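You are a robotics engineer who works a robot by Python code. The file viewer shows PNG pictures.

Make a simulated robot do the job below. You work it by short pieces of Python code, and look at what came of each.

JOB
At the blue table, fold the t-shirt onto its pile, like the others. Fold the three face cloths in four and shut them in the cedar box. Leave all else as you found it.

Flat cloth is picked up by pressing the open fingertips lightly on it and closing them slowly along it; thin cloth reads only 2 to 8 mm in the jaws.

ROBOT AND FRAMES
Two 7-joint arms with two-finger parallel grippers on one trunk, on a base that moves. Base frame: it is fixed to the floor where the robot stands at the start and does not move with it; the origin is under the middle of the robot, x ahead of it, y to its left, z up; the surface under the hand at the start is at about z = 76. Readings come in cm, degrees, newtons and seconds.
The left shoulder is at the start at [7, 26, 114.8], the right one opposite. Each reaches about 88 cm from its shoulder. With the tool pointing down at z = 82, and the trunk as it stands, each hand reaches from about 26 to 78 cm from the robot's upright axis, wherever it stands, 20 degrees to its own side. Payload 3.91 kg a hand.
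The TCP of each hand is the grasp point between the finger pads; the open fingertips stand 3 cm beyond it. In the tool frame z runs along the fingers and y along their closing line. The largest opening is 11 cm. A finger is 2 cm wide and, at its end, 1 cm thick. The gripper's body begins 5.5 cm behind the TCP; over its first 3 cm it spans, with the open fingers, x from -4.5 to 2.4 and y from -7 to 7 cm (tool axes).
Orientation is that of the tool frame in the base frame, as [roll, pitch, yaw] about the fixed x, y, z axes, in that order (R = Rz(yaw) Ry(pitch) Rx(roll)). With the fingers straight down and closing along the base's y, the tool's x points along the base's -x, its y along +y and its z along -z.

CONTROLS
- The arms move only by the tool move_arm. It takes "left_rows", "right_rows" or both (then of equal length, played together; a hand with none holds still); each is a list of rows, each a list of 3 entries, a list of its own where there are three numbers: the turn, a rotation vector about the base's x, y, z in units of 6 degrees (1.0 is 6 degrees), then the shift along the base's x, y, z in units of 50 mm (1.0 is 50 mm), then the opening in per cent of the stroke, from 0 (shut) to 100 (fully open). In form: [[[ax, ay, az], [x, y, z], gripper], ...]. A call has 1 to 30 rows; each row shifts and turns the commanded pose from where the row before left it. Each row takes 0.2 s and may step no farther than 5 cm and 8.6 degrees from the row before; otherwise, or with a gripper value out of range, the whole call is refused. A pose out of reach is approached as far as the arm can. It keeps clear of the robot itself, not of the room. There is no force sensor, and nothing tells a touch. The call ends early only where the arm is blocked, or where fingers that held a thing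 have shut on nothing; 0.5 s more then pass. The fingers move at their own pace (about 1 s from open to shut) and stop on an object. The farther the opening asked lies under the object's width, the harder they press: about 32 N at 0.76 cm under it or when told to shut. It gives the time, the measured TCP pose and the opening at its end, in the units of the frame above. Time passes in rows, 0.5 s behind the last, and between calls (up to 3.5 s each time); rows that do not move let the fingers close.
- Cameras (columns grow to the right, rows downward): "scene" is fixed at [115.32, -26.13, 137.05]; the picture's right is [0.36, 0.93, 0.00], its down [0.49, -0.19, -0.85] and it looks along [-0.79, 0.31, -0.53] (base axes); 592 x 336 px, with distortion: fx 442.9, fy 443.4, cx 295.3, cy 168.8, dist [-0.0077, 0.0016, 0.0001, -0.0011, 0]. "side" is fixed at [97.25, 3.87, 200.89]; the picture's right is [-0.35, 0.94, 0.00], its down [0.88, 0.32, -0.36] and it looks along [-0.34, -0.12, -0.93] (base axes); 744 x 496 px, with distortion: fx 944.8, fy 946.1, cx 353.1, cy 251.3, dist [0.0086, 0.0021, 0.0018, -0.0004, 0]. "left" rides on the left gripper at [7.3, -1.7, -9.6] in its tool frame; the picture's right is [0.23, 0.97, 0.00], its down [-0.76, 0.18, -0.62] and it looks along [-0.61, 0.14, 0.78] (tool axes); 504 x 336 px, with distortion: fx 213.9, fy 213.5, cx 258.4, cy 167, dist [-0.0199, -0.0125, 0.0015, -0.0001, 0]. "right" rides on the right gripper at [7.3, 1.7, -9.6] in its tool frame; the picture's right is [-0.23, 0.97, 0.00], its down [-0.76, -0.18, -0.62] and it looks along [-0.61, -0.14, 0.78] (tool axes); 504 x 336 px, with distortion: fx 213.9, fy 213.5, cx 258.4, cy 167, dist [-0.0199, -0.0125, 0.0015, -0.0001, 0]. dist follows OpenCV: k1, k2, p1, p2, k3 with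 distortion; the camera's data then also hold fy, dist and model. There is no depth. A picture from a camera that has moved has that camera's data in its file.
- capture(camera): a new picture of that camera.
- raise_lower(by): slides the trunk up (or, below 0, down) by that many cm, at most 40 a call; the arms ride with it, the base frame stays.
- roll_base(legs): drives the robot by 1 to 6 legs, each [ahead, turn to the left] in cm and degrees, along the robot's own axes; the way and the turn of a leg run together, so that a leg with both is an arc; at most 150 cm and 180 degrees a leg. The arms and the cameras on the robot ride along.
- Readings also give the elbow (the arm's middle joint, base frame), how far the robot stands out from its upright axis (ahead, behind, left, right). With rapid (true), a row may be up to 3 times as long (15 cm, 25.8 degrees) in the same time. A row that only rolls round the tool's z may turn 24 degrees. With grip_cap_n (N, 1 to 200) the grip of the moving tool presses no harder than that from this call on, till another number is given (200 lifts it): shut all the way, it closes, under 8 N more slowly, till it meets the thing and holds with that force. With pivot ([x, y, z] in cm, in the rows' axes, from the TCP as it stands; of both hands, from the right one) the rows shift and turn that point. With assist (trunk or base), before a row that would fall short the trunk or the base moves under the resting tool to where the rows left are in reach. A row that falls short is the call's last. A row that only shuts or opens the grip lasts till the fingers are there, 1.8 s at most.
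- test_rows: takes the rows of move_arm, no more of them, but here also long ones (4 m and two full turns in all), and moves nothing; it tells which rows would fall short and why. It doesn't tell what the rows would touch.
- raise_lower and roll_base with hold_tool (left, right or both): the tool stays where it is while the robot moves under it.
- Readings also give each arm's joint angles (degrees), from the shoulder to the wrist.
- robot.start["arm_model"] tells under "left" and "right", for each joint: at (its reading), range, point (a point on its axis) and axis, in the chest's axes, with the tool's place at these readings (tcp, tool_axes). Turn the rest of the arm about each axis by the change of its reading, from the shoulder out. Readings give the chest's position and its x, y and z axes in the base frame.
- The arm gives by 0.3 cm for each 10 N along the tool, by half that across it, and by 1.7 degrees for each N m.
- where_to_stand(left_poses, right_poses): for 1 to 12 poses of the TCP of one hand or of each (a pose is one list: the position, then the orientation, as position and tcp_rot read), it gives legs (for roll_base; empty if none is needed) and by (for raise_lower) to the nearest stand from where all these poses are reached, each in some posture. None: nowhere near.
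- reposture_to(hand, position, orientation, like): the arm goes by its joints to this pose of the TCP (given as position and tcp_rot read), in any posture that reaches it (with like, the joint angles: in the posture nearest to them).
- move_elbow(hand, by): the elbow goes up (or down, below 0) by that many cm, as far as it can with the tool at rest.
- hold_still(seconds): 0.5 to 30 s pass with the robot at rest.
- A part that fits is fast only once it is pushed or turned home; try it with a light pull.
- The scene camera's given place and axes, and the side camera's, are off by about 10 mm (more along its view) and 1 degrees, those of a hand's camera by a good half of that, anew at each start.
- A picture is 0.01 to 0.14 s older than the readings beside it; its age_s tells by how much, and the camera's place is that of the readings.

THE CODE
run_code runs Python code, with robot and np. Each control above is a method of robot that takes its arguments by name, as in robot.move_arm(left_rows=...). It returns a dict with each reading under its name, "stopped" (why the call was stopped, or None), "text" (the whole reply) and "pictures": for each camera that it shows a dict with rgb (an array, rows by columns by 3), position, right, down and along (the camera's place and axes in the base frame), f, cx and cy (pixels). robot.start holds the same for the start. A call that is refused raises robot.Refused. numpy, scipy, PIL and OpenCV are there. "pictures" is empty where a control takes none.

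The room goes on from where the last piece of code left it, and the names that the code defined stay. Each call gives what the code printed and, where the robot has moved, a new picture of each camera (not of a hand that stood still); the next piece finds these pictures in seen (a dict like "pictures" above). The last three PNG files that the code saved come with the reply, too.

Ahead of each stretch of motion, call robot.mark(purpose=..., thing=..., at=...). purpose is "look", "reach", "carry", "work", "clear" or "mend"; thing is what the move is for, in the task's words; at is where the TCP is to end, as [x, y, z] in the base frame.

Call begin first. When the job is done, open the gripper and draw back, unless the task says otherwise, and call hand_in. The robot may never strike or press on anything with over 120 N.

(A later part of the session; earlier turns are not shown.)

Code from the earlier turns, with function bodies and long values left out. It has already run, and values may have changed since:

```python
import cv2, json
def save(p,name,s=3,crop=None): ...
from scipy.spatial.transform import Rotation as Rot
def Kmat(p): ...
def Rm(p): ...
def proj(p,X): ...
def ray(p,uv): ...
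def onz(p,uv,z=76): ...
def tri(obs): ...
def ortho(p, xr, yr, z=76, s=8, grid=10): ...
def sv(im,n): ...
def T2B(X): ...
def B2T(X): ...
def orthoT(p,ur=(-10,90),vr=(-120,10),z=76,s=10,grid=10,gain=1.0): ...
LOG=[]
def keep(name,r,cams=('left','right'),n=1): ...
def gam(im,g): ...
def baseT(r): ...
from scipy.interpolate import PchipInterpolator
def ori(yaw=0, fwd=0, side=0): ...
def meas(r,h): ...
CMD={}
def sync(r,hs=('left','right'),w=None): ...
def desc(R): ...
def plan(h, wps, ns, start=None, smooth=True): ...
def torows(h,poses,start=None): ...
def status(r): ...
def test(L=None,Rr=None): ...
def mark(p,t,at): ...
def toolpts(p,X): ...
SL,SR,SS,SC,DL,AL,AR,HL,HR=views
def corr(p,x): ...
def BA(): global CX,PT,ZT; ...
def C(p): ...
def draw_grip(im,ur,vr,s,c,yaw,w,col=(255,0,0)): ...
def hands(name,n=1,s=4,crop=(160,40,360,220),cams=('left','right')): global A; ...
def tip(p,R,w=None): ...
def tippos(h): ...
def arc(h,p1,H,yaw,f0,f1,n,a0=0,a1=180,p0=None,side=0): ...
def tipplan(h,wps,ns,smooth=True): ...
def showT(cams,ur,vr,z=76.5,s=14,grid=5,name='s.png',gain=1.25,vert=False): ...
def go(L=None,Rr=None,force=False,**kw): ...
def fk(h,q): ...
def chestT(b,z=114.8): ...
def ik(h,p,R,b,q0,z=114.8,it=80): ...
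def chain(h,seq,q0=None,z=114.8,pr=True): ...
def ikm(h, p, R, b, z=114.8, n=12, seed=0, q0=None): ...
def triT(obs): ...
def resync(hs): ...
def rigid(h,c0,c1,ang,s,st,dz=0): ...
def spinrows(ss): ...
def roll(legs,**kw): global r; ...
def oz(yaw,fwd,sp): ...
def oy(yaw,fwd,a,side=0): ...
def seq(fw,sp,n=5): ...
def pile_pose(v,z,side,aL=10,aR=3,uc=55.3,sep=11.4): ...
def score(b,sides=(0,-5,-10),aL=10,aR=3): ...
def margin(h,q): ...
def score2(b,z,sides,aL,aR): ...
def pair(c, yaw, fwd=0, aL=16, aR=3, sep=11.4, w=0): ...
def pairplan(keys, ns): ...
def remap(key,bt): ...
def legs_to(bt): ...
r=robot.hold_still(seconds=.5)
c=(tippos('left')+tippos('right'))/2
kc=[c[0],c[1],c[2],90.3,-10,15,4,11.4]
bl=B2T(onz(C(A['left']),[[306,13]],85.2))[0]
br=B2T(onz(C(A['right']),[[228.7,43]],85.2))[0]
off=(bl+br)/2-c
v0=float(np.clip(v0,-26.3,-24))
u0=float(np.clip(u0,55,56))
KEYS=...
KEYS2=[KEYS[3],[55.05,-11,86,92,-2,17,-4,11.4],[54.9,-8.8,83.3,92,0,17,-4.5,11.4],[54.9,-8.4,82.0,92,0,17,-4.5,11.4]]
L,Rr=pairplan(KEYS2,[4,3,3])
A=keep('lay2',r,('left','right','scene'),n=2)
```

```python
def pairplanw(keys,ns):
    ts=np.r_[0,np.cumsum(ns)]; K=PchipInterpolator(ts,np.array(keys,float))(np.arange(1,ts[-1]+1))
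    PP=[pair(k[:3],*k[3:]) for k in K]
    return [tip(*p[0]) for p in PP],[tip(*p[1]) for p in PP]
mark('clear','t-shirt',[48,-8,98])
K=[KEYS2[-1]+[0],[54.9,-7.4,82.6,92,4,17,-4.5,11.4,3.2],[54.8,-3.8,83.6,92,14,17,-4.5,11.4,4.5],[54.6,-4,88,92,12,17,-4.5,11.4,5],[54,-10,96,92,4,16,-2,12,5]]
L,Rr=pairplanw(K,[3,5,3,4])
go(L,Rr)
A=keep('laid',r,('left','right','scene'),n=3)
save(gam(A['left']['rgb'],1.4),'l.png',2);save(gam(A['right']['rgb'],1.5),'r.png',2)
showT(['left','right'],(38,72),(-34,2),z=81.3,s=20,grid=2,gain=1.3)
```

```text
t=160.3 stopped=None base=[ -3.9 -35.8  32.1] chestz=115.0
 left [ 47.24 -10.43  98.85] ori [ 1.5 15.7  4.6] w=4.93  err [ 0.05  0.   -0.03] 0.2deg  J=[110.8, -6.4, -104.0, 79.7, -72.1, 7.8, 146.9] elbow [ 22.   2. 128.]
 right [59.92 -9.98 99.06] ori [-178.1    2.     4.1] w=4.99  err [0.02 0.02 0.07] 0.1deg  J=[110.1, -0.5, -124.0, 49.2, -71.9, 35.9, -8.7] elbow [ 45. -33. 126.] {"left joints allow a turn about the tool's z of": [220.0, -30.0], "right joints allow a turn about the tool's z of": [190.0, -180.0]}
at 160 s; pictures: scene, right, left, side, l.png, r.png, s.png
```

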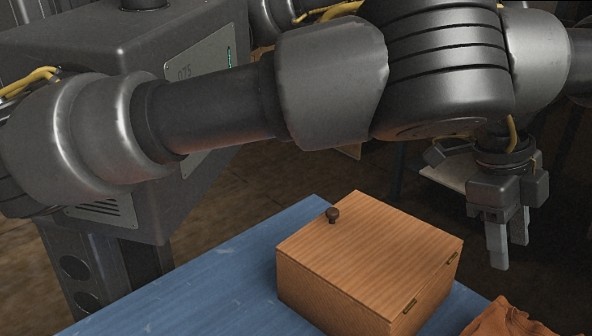

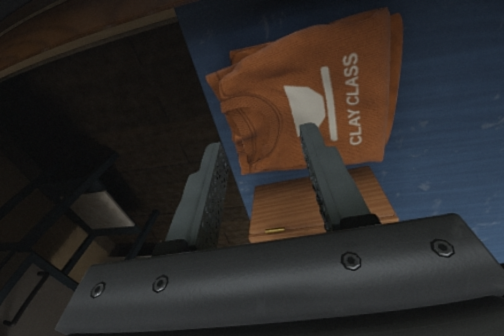

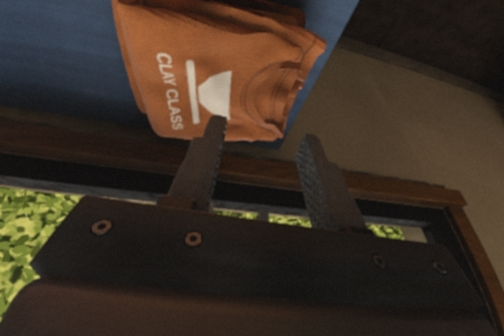

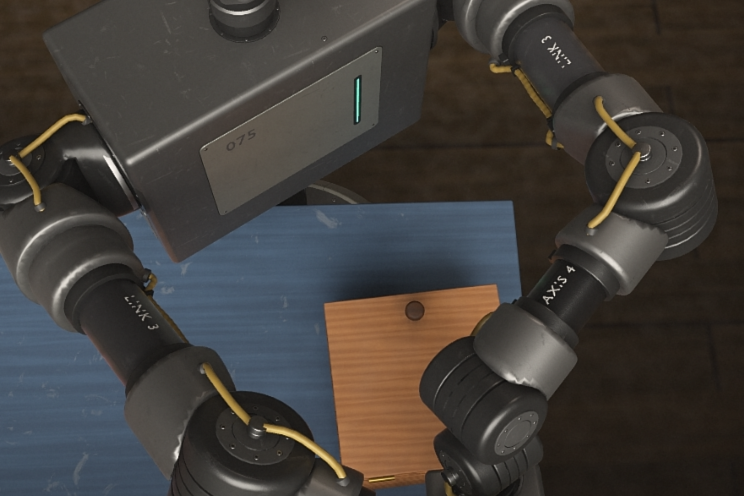

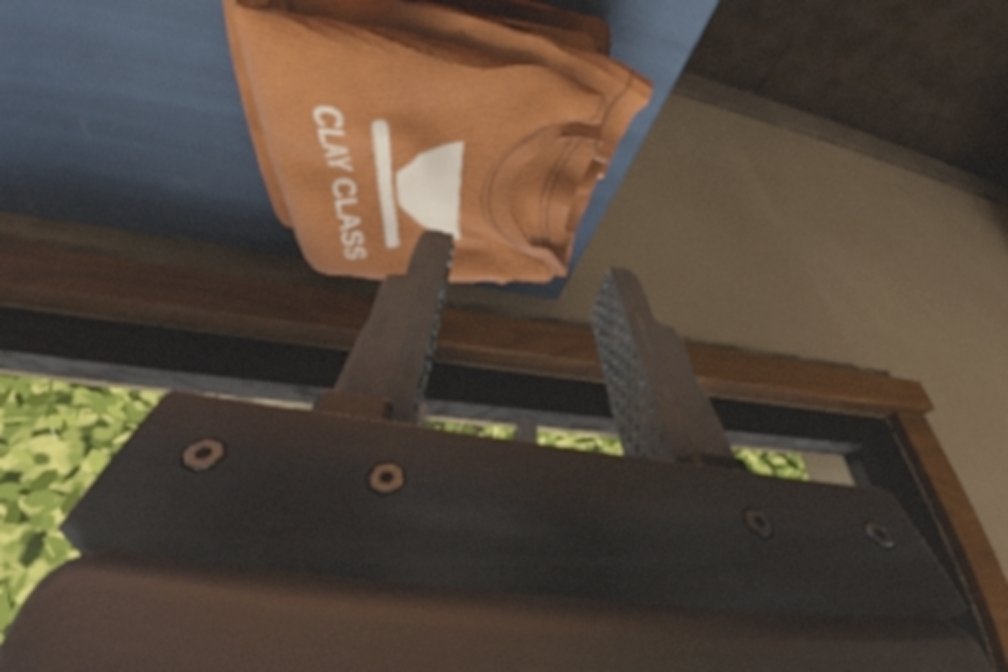

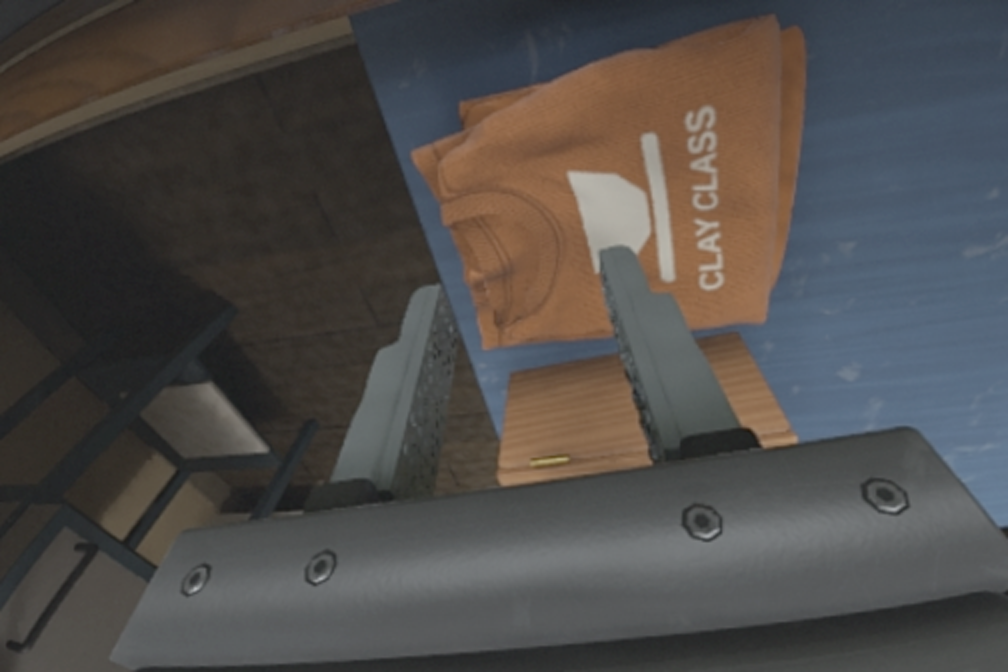

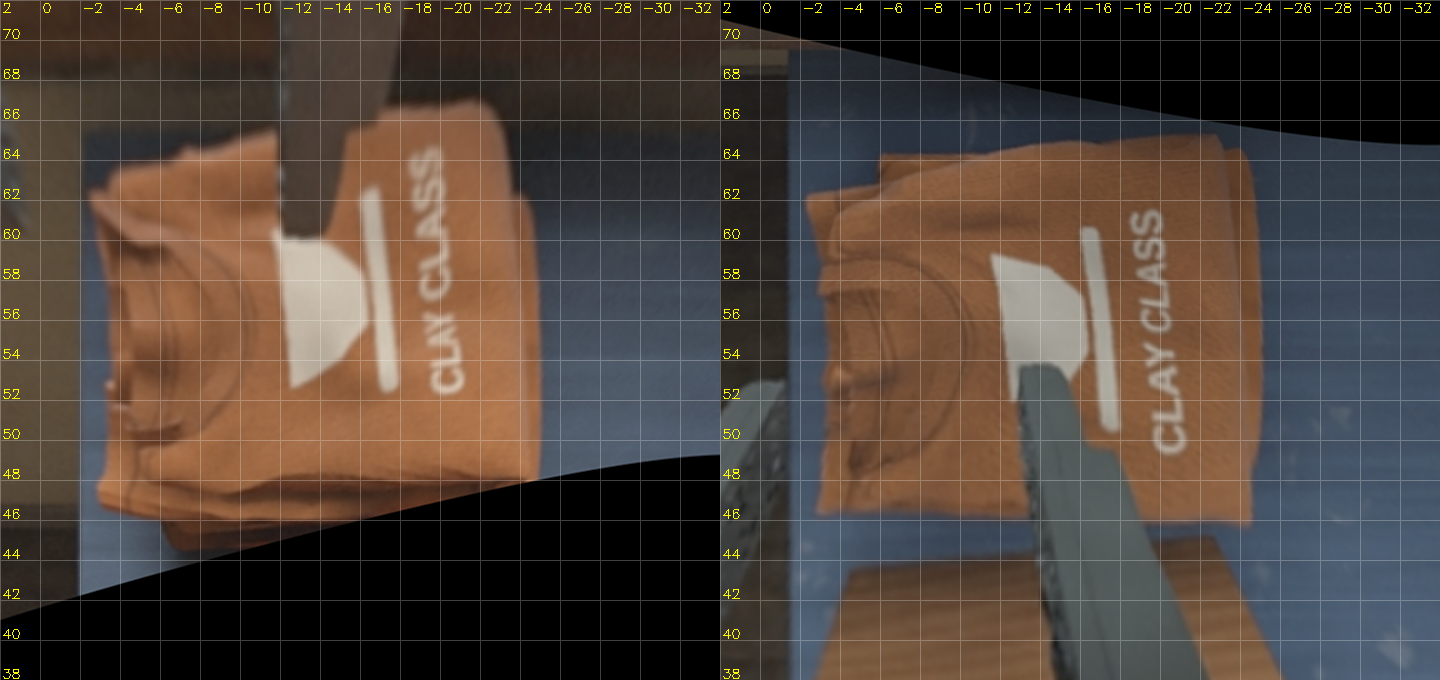

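```python
print(triT([(A['left'],(231,71)),(A['right'],(297,136))]),triT([(A['left'],(165,55)),(A['right'],(356,144))]))
mark('reach','cedar box',[20.8,-15.35,92])
roll([[-27.2,41.4],[0,-68.5]])
A=keep('stand2',r,('left','right','side','scene'),n=2)
```

```text
(array([ 52.4, -12.5,  81.9]), [array([0.4, 0.1]), array([ 0.3, -0.1])]) (array([ 51.1, -19.6,  83.8]), [array([-1.7, -0.1]), array([-1.3,  0. ])])
t=166.7 stopped=None base=[-19.1 -56.4   6.6] chestz=115.0
 left [ 37.65 -55.71  98.85] ori [-24.3  16.1  -2.7] w=4.93  err [0. 0. 0.] 0.0deg  J=[110.8, -6.4, -103.8, 79.8, -72.3, 7.6, 146.9] elbow [ 20. -33. 128.]
 right [ 49.27 -60.9   99.1 ] ori [156.1   3.5   2.8] w=4.99  err [0. 0. 0.] 0.0deg  J=[110.2, -0.4, -123.9, 49.3, -72.0, 35.8, -8.7] elbow [ 26. -75. 126.]
at 167 s; pictures: scene, right, left, side
```

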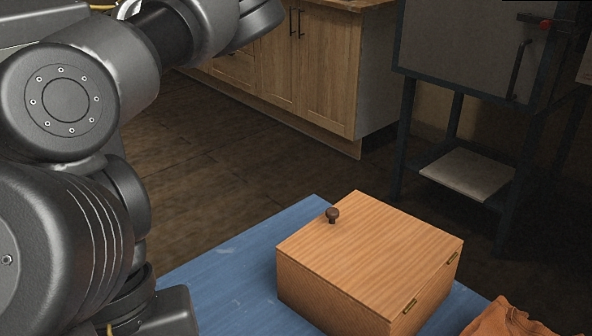

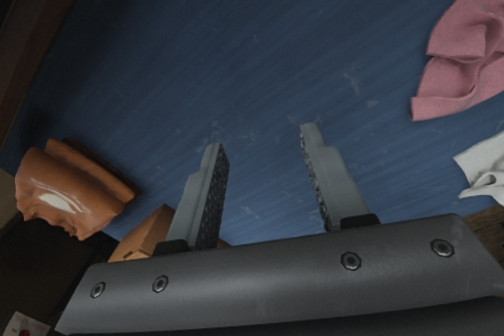

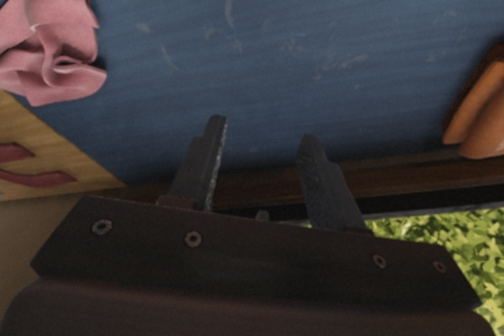

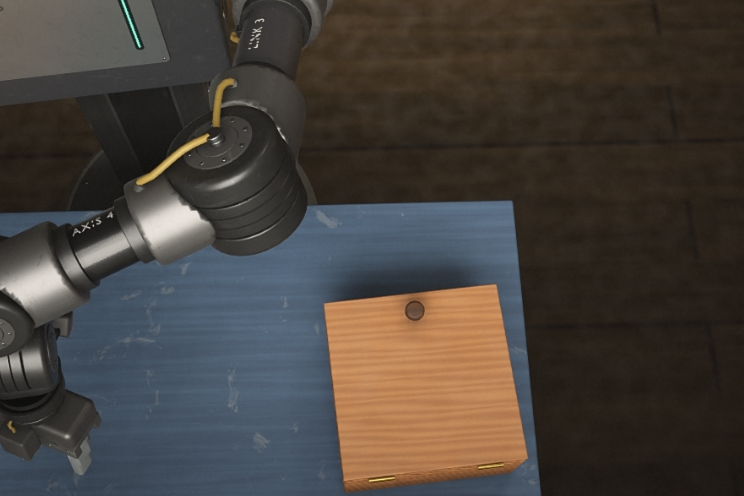

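```python
BH=5.3
Qb=Rot.from_euler('z',BH,degrees=True)
def bori(fwd,yaw=0): return Qb*ori(yaw,fwd)
L=tipplan('left',[([30,-35,99],ori(-8,12),4.5),([20.2,-15.4,94],bori(10),4.5)],[6,7])
Rr=tipplan('right',[([38,-80,100],ori(122,0),9),([24,-93,101],ori(90,0),11)],[6,7])
go(L,Rr)
A=keep('knob_hover',r,('left','right','side','scene'),n=3)
showT(['right'],(-5,50),(-108,-65),z=77,s=18,grid=5,gain=1.2)
save(A['left'],'l.png',5,(150,30,370,200))
```

```text
t=170.4 stopped=None base=[-19.1 -56.4   6.6] chestz=114.9
 left [ 19.71 -15.49  96.94] ori [5.1 9.9 1.2] w=4.63  err [ 0.03 -0.04 -0.01] 0.3deg  J=[127.5, 56.3, -123.0, 131.0, -73.2, 4.9, 159.9] elbow [  1.   2. 128.]
 right [ 23.95 -92.97 104.01] ori [90.  -0.2 -0.2] w=10.98  err [-0.05  0.03  0.01] 0.3deg  J=[146.3, 58.1, -132.3, 127.2, -81.0, 26.2, 66.9] elbow [   8. -111.  132.] {"left joints allow a turn about the tool's z of": [330.0, -10.0], "right joints allow a turn about the tool's z of": [100.0, -240.0]}
at 170 s; pictures: scene, right, left, side, s.png, l.png
```

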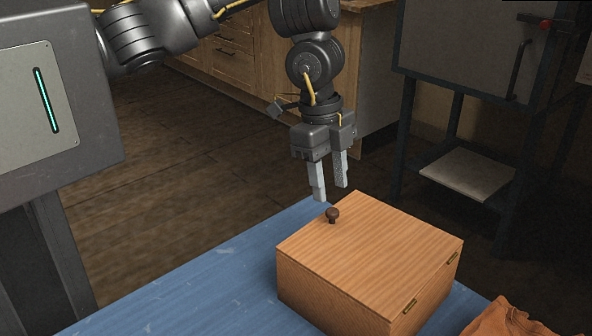

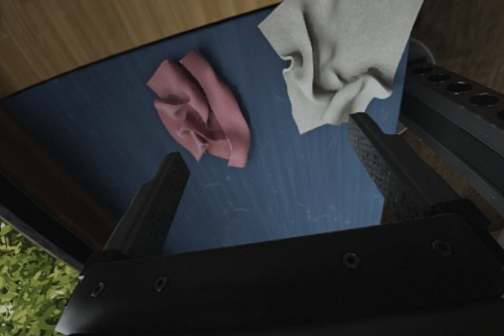

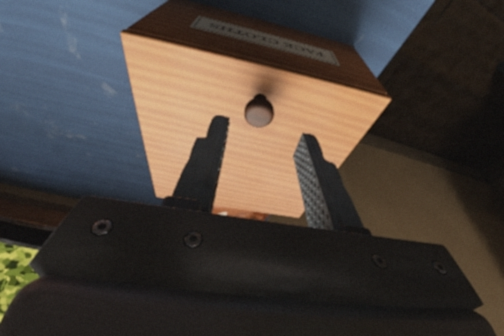

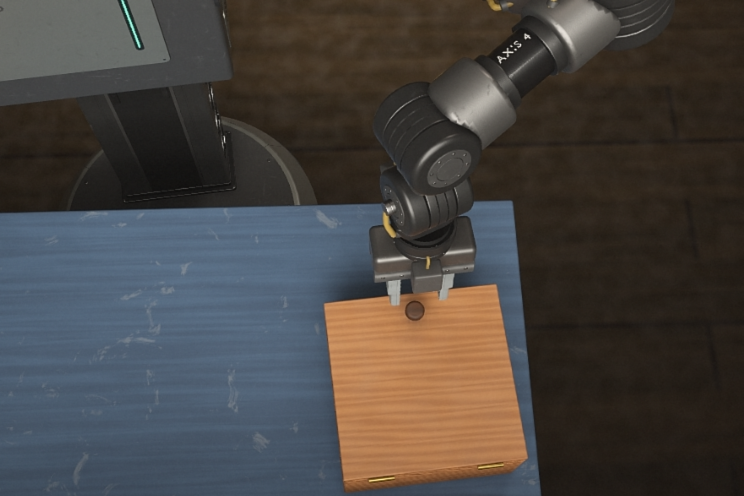

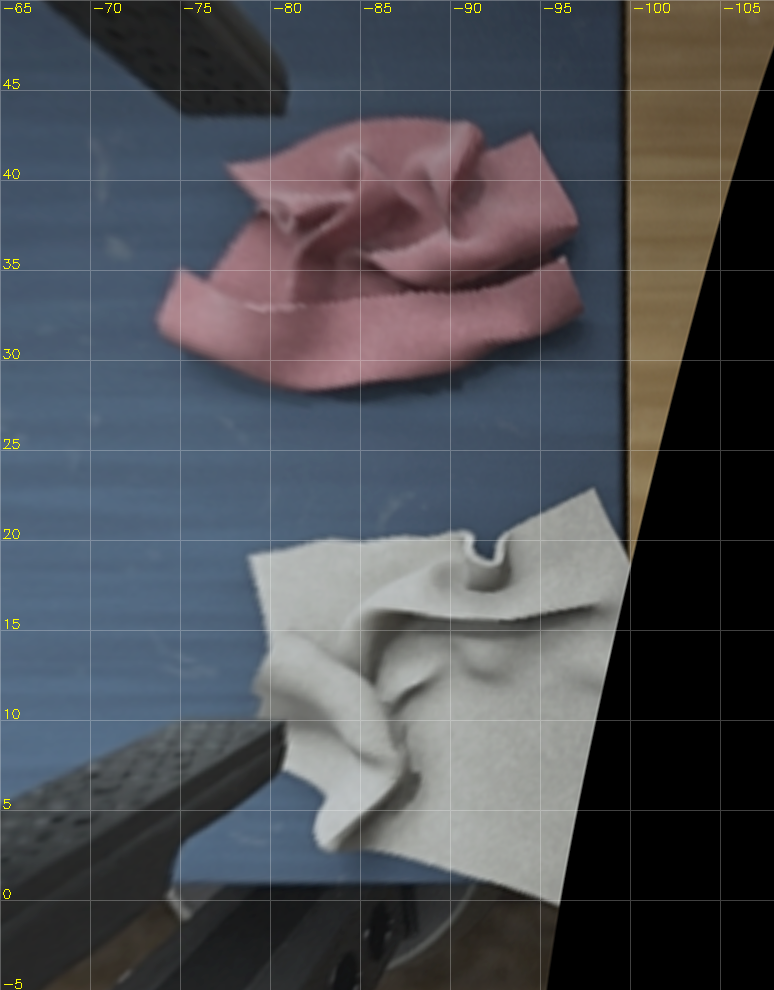

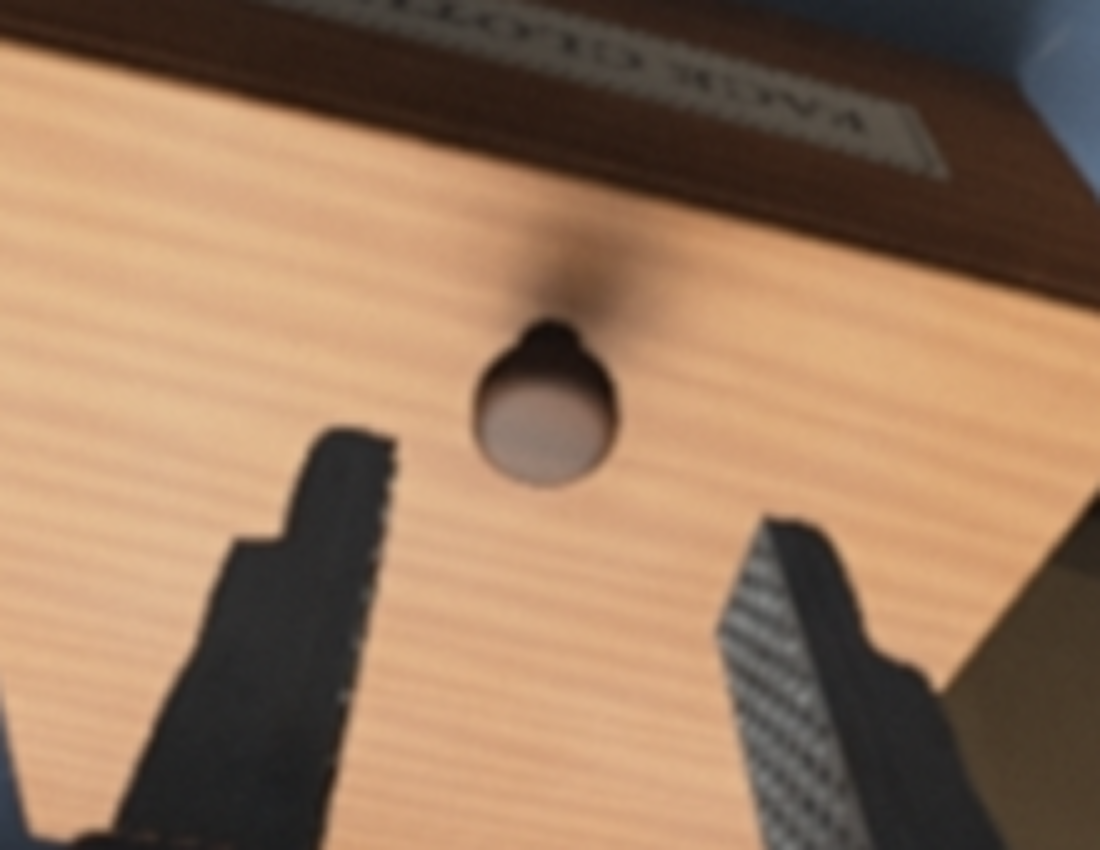

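```python
D={ (n,p['cam']):p for n,p in LOG}
print('knob top',triT([(A['left'],(259,116)),(A['side'],(414.5,310)),(A['scene'],(332,212)),(D[SR],(456.5,64)),(D[SL],(39,68.5))]))
print('stem base',B2T(onz(C(A['left']),[[259.4,99]],88.1)))
hl=triT([(A['side'],(490.5,466)),(A['scene'],(452.5,257.5)),(D['laid','right'],(274.5,230.3))]);print('hinge L',hl)
hr=triT([(A['side'],(381.5,479.5)),(A['scene'],(410,305.7)),(D['approach','right'],(197,184.3)),(D['approach','left'],(404,59))]);print('hinge R',hr)
print('lid corners',B2T(onz(C(A['left']),[[121.5,32],[391,98]],88.1)))
d=np.linalg.norm(C(A['left'])['position']-T2B([20.8,-15.35,89.9]));print('head dia',28.6/213.9*d*np.cos(np.arctan(56/213.9)))
```

```text
knob top (array([ 20.9, -15.4,  90.4]), [array([ 2.1, -1.8]), array([-0.1,  0.5]), array([ 0.2, -0.1]), array([-0.3,  0.2]), array([-0.8,  1.1])])
stem base [[ 20.96240046 -15.60824563  88.1       ]]
hinge L (array([39.5, -7.2, 87.7]), [array([-0.9,  0.4]), array([-0.3,  0. ]), array([-0.8,  0.3])])
hinge R (array([ 40.7, -20.2,  87.6]), [array([-1.1,  0.3]), array([-0.5,  0.4]), array([-1.2,  0.6]), array([ 0.2, -0.4])])
lid corners [[ 19.04388707 -26.65630468  88.1       ]
 [ 17.04996791  -5.01965901  88.1       ]]
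head dia 2.324353894374895
at 170 s; pictures: none, as the robot has not moved
```

```python
HC=np.array([40.1,-13.75,87.65])
def knobpose(th,fwd,w,dr=0,dn=0):
    t=np.radians(th); rr=19.3+dr; n=2.25+dn
    piv=HC+Qb.apply([-rr*np.cos(t)+n*np.sin(t),0,rr*np.sin(t)+n*np.cos(t)])
    R=bori(fwd); return tip(piv+R.apply([0,0,1.0]),R,w)
print(knobpose(0,10,4))
fw=lambda th: 10-22*th/98
ARC=[knobpose(th,fw(th),0) for th in np.linspace(0,98,15)]
test(plan('left',[knobpose(0,10,4.5)],[2])+ARC)
mark('reach','cedar box',knobpose(0,10,4)[0])
go(plan('left',[knobpose(0,10,4.5,dn=2),knobpose(0,10,4.0)],[3,3]))
mark('work','cedar box',ARC[-1][0])
go([knobpose(0,10,0)],grip_cap_n=12)
if 1.7<r['left_gripper_width']<2.7:
    go([knobpose(th,fw(th),0) for th in np.r_[2,5,np.linspace(10,60,9)]])
```

```text
(array([ 20.53670177, -15.56483231,  91.86961551]), Rotation.from_matrix(array([[-9.80597403e-01, -9.23705874e-02,  1.72905779e-01],
                            [-9.09672707e-02,  9.95724698e-01,  1.60399842e-02],
                            [-1.73648178e-01,  1.73472348e-18, -9.84807753e-01]])), 4)
left hand would fall short: row 14, 15, 16, 17 (row 14: joint 3, 5 at its end (1 is at the shoulder); short by 0.7 cm and 1.0 degrees; the last pose is in reach with the trunk moved by 25.0 cm; with assist the robot looks for a place from which the rows are in reach)
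t=172.1 stopped=None base=[-19.1 -56.4   6.6] chestz=115.0
 left [ 20.51 -15.57  91.87] ori [ 5.2 10.1  0.9] w=4.03  err [-0.03 -0.01  0.  ] 0.1deg  J=[119.9, 55.5, -125.7, 128.8, -68.0, -3.0, 158.1] elbow [  3.   2. 125.]
 right [ 23.94 -92.91 104.07] ori [90.  -0.2 -0.2] w=10.98  err [-0.06  0.09  0.07] 0.3deg  J=[146.2, 58.1, -132.2, 127.2, -80.9, 26.2, 67.0] elbow [   8. -111.  132.] {"left joints allow a turn about the tool's z of": [330.0, -10.0]}
t=174.2 stopped=None base=[-19.1 -56.4   6.6] chestz=115.0
 left [ 20.55 -15.6   91.83] ori [ 5.2 10.1  0.9] w=2.36  err [ 0.01 -0.03 -0.04] 0.1deg  J=[119.8, 55.5, -125.6, 128.8, -68.0, -3.1, 158.0] elbow [  3.   2. 125.]
 right [ 23.95 -92.94 104.05] ori [90.  -0.2 -0.2] w=10.98  err [-0.05  0.06  0.05] 0.3deg  J=[146.2, 58.1, -132.2, 127.2, -80.9, 26.1, 67.0] elbow [   8. -111.  132.] {"left joints allow a turn about the tool's z of": [330.0, -10.0]}
t=176.9 stopped=None base=[-19.1 -56.4   6.6] chestz=115.0
 left [ 32.61 -14.44 107.44] ori [ 5.2 -3.5 -0.3] w=2.36  err [ 0.06  0.01 -0.05] 0.1deg  J=[131.7, 29.7, -135.9, 82.3, -76.7, 40.1, 130.2] elbow [ 10. -10. 136.]
 right [ 23.99 -92.9  104.05] ori [90.  -0.2 -0.3] w=10.98  err [-0.01  0.1   0.05] 0.4deg  J=[146.2, 58.1, -132.2, 127.2, -80.9, 26.1, 67.0] elbow [   8. -111.  132.] {"left joints allow a turn about the tool's z of": [300.0, -40.0]}
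at 177 s; pictures: scene, left, side
```

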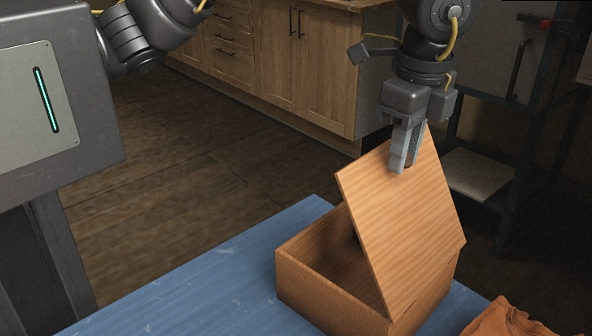

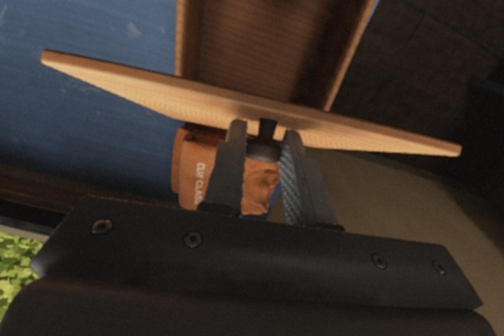

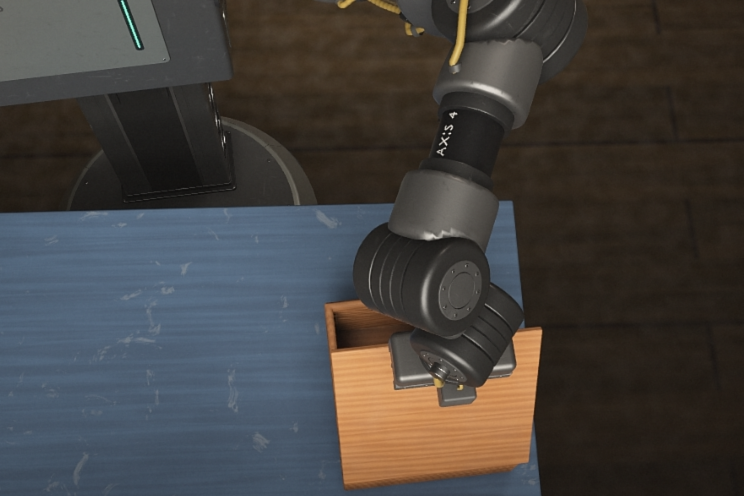

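```python
done=False
for f1 in(-5,-3,-1,1,3):
    rows=[knobpose(th,-3.5+(f1+3.5)*(th-60)/38,0) for th in np.r_[np.linspace(66,94,6),97,98]]
    q=test(rows)
    if 'short' not in q['text']: done=True;break
print(f1,done)
if done: go(rows)
A=keep('lid98',r,('left','side','scene'),n=2)
```

```text
left hand would fall short: row 4, 5, 6, 7 (row 4: joint 3, 5 at its end (1 is at the shoulder); short by 0.7 cm and 0.0 degrees; the last pose is in reach with the trunk moved by 5.0 cm; with assist the robot looks for a place from which the rows are in reach)
left hand would fall short: row 5, 6, 7 (row 5: joint 3, 5 at its end (1 is at the shoulder); short by 1.7 cm and 0.0 degrees; the last pose is in reach with the trunk moved by 10.0 cm; with assist the robot looks for a place from which the rows are in reach)
left hand would fall short: row 5, 6, 7 (row 5: joint 3, 5 at its end (1 is at the shoulder); short by 0.8 cm and 0.0 degrees; the last pose is in reach with the trunk moved by 10.0 cm; with assist the robot looks for a place from which the rows are in reach)
left hand would fall short: row 6, 7 (row 6: joint 3, 5 at its end (1 is at the shoulder); short by 1.4 cm and 0.0 degrees; the last pose is in reach with the trunk moved by 5.0 cm; with assist the robot looks for a place from which the rows are in reach)
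left hand would fall short: row 7 (row 7: joint 3, 5 at its end (1 is at the shoulder); short by 1.0 cm and 0.0 degrees; another posture of the arm reaches the last pose; with assist the robot looks for a place from which the rows are in reach)
3 False
at 177 s; pictures: scene, side
```

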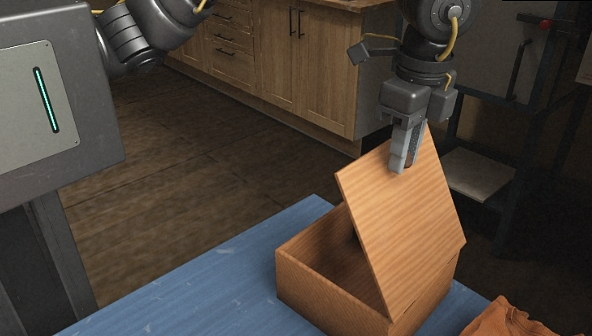

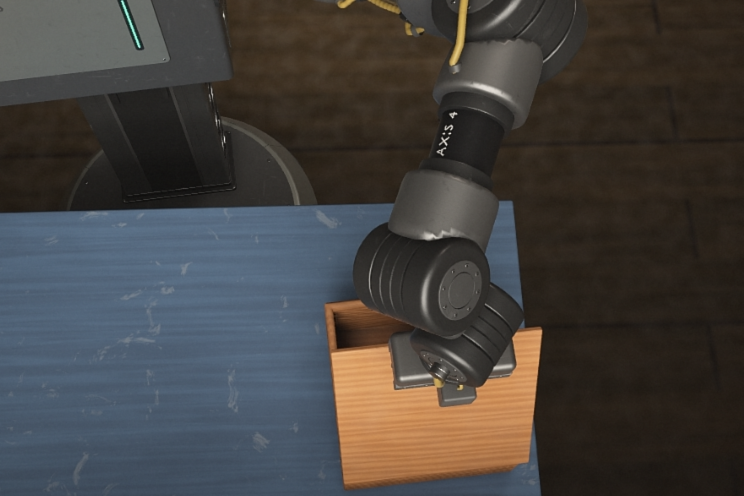

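```python
b=tuple(baseT(r))
for z in(123,127,131):
    print(z,[ (th,round(ikm('left',*knobpose(th,f,0)[:2],b,z=z,q0=np.array(r['left_joint angles']))[0][0],2)) for th,f in((98,-3),(98,0),(105,0),(105,4))])
r=robot.raise_lower(by=14,hold_tool='left'); r=robot.hold_still(seconds=.5); status(r); sync(r,('right',))
done=False
for f1 in(-5,-3,-1,1):
    rows=[knobpose(th,-3.5+(f1+3.5)*(th-60)/38,0) for th in np.r_[np.linspace(66,94,6),97,98]]
    q=test(rows)
    if 'short' not in q['text']: done=True;break
print(f1,done)
if done and np.linalg.norm(meas(r,'left')[0]-CMD['left'][0])<.4: go(rows)
A=keep('lid98',r,('left','side','scene'),n=2)
```

```text
123 [(98, np.float64(0.84)), (98, np.float64(0.03)), (105, np.float64(1.05)), (105, np.float64(0.01))]
127 [(98, np.float64(0.36)), (98, np.float64(0.01)), (105, np.float64(0.62)), (105, np.float64(0.01))]
131 [(98, np.float64(0.06)), (98, np.float64(0.01)), (105, np.float64(0.35)), (105, np.float64(0.01))]
t=180.0 stopped=None base=[-19.1 -56.4   6.6] chestz=128.9
 left [ 32.55 -14.46 107.42] ori [ 5.2 -3.5 -0.4] w=2.36  err [-0.   -0.01 -0.07] 0.1deg  J=[117.9, 34.4, -134.6, 88.9, -64.8, 25.9, 139.1] elbow [ 12.  -7. 142.]
 right [ 23.95 -92.96 118.03] ori [90.  -0.2 -0.2] w=10.98  err [-0.05  0.04 14.03] 0.3deg  J=[146.3, 58.2, -132.1, 127.2, -81.1, 26.2, 66.9] elbow [   8. -111.  146.] 
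left hand would fall short: row 7 (row 7: joint 3 at its end (1 is at the shoulder); short by 1.1 cm and 0.0 degrees; another posture of the arm reaches the last pose; with assist the robot looks for a place from which the rows are in reach)
every row is in reach
-3 True
t=182.4 stopped=None base=[-19.1 -56.4   6.6] chestz=129.1
 left [ 44.83 -13.31 108.45] ori [ 5.2 -2.7 -0.3] w=2.36  err [-0.27 -0.02  0.  ] 0.3deg  J=[101.3, 9.1, -147.3, 26.6, -75.5, 55.0, 106.4] elbow [ 21. -22. 134.]
 right [ 23.94 -92.89 118.07] ori [90.  -0.1 -0.3] w=10.98  err [-0.01  0.07  0.04] 0.1deg  J=[146.0, 58.1, -132.1, 127.2, -80.9, 26.0, 67.0] elbow [   8. -111.  146.] {"left joints allow a turn about the tool's z of": [0.0, 0.0]}
at 182 s; pictures: scene, right, left, side
```

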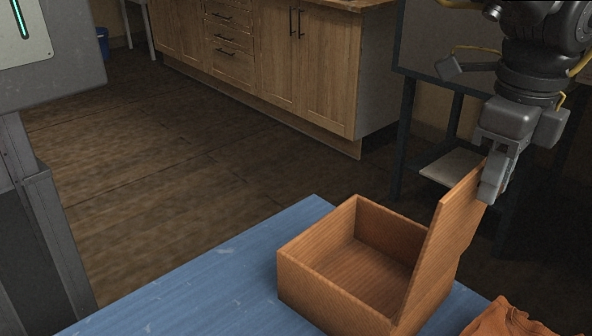

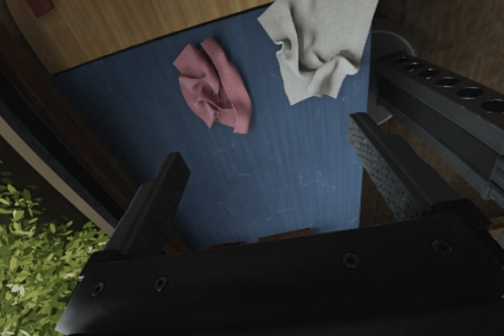

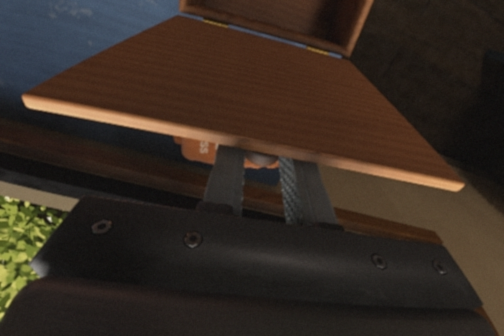

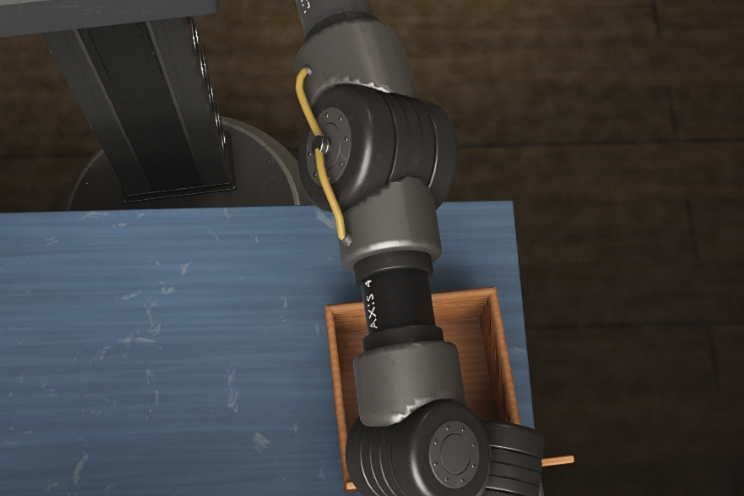

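```python
p,R,w=CMD['left']
go([(p,R,4.0)],force=True,grip_cap_n=200)
A0=A
A=keep('lid_rel',r,('left','side','scene'),n=2)
def lidang(p):
    pass
print(triT([(A0['left'],(23,100)),(A0['scene'],(440,198))]))
sv(np.vstack([np.hstack([A0['left']['rgb'],A['left']['rgb']])]),'s.png')
```

```text
t=183.4 stopped=None base=[-19.1 -56.4   6.6] chestz=129.1
 left [ 44.88 -13.37 108.41] ori [ 5.1 -2.7 -0.3] w=3.96  err [-0.21 -0.09 -0.04] 0.4deg  J=[101.3, 9.1, -147.5, 26.7, -75.3, 55.1, 106.6] elbow [ 21. -22. 134.]
 right [ 23.96 -92.92 118.05] ori [90.  -0.1 -0.2] w=10.98  err [0.01 0.04 0.02] 0.1deg  J=[146.0, 58.2, -132.1, 127.2, -80.9, 26.0, 67.0] elbow [   8. -111.  146.] {"left joints allow a turn about the tool's z of": [0.0, 0.0]}
(array([ 43.8, -24.1, 109.7]), [array([-0.7, -1.1]), array([0.5, 0.1])])
at 183 s; pictures: scene, left, side, s.png
```

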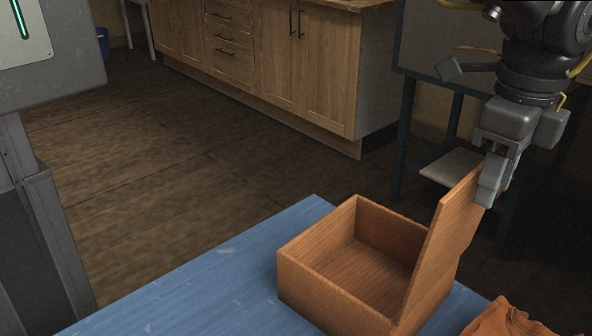

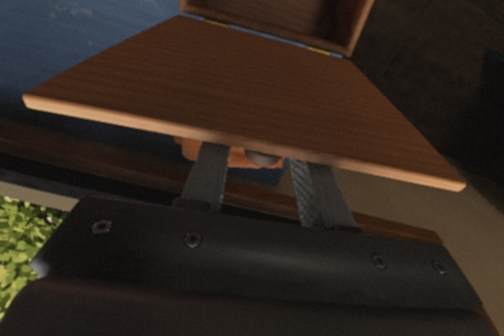

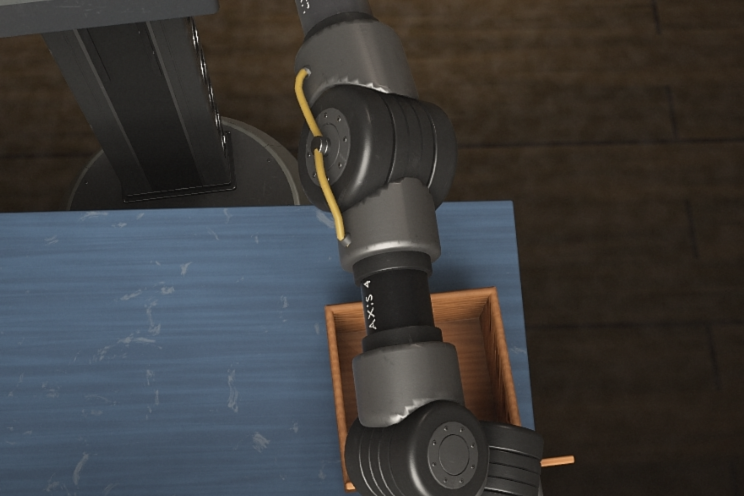

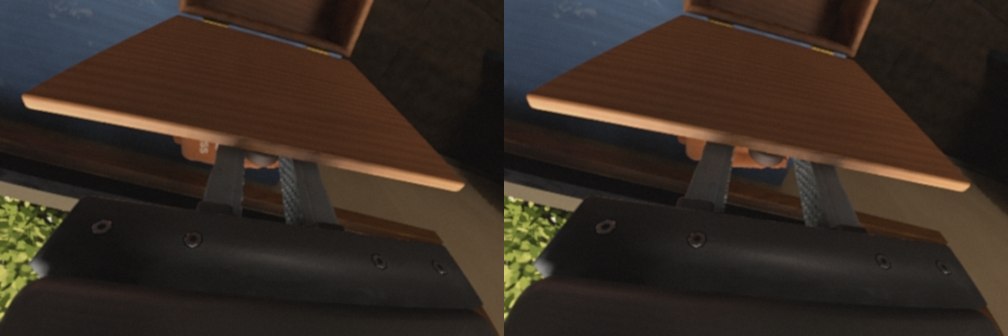

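```python
sync(r,('left',)); CMD['left']=(CMD['left'][0],CMD['left'][1],4.0)
mark('clear','cedar box',[24,-20,116])
t0=tippos('left')
L=tipplan('left',[(t0+[1.2,.1,1.5],bori(4),4),(t0+[2.2,.2,6.8],bori(11),4.5),([36,-15,113.5],bori(5),8),([25,-19,110],ori(0,-3),11)],[3,4,4,4])
go(L)
A=keep('box_open',r,('left','right','side','scene'),n=3)
save(gam(A['left']['rgb'],1.5),'l.png',2)
save(gam(A['right']['rgb'],1.5),'r.png',3)
```

```text
t=186.9 stopped=None base=[-19.1 -56.4   6.6] chestz=128.9
 left [ 25.31 -18.89 113.04] ori [ 0.4 -3.   0.1] w=10.96  err [0.15 0.11 0.04] 0.4deg  J=[124.2, 41.0, -122.7, 110.3, -74.7, 23.0, 148.4] elbow [  8.  -4. 145.]
 right [ 23.94 -92.91 118.07] ori [90.  -0.1 -0.2] w=10.98  err [-0.01  0.05  0.04] 0.1deg  J=[146.2, 58.1, -132.1, 127.1, -81.0, 26.2, 66.9] elbow [   8. -111.  146.] {"left joints allow a turn about the tool's z of": [320.0, -20.0]}
at 187 s; pictures: scene, left, side, l.png, r.png
```

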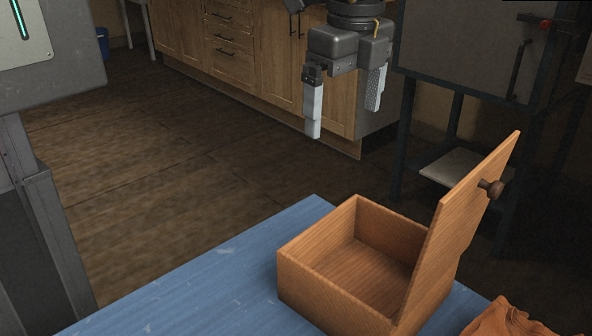

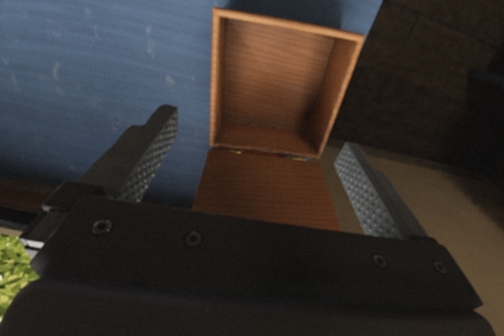

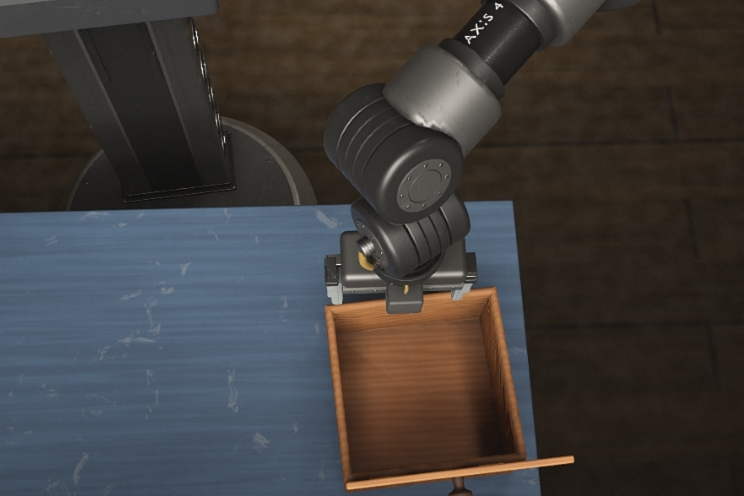

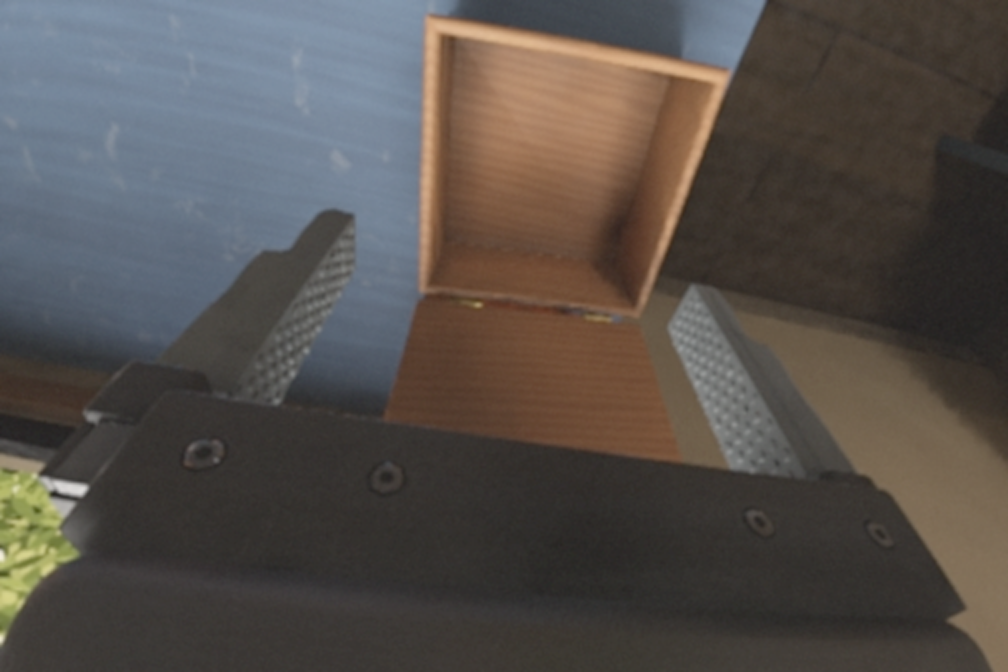

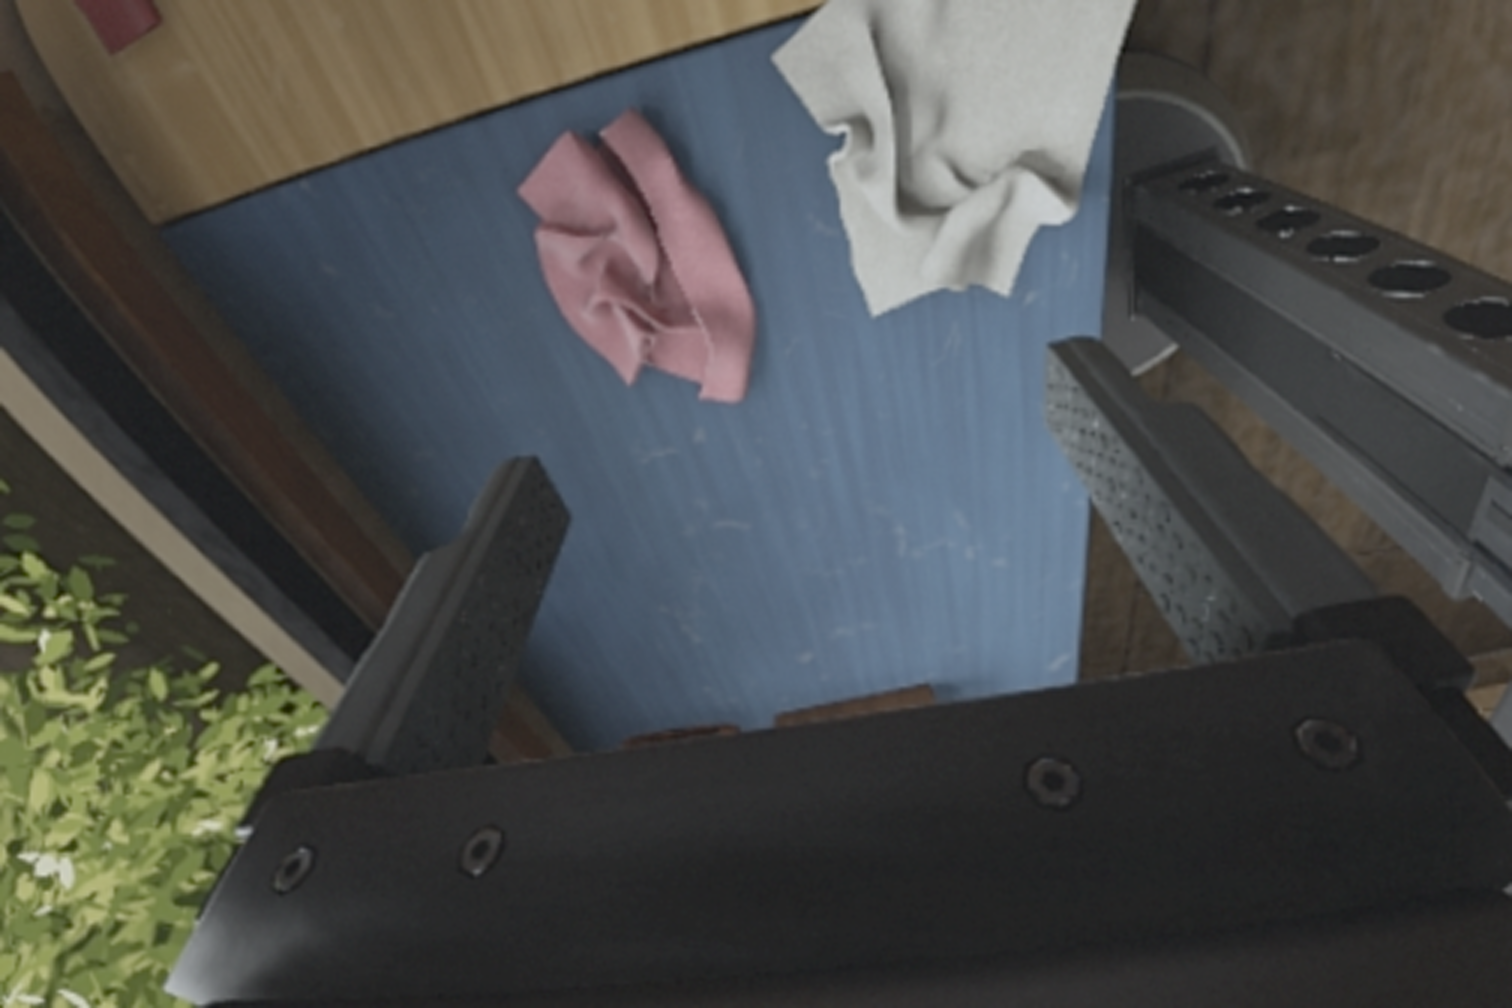

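```python
D={ (n,p['cam']):p for n,p in LOG}
ims=[orthoT(C(D[k]),(-10,85),(-260,-90),z=76.5,s=4.6,grid=20,gain=1.3) for k in(('start','right'),('stand1','right'),('hang','left'),('drive','left'))]
sv(np.vstack([np.hstack(ims[:2]),np.hstack(ims[2:])]),'s.png')
a=cv2.resize(gam(D['hang','left']['rgb'],1.3)[80:260,0:240],None,fx=5,fy=5,interpolation=cv2.INTER_CUBIC)[::-1,::-1]
sv(a,'l.png')
a=cv2.resize(gam(D['start','right']['rgb'],1.3)[170:336,0:150],None,fx=6,fy=6,interpolation=cv2.INTER_CUBIC)[::-1,::-1]
b_=cv2.resize(gam(D['stand1','right']['rgb'],1.3)[100:266,0:120],None,fx=6,fy=6,interpolation=cv2.INTER_CUBIC)[::-1,::-1]
sv(np.hstack([a,b_]),'r.png')
```

```text
at 187 s; pictures: s.png, l.png, r.png
```

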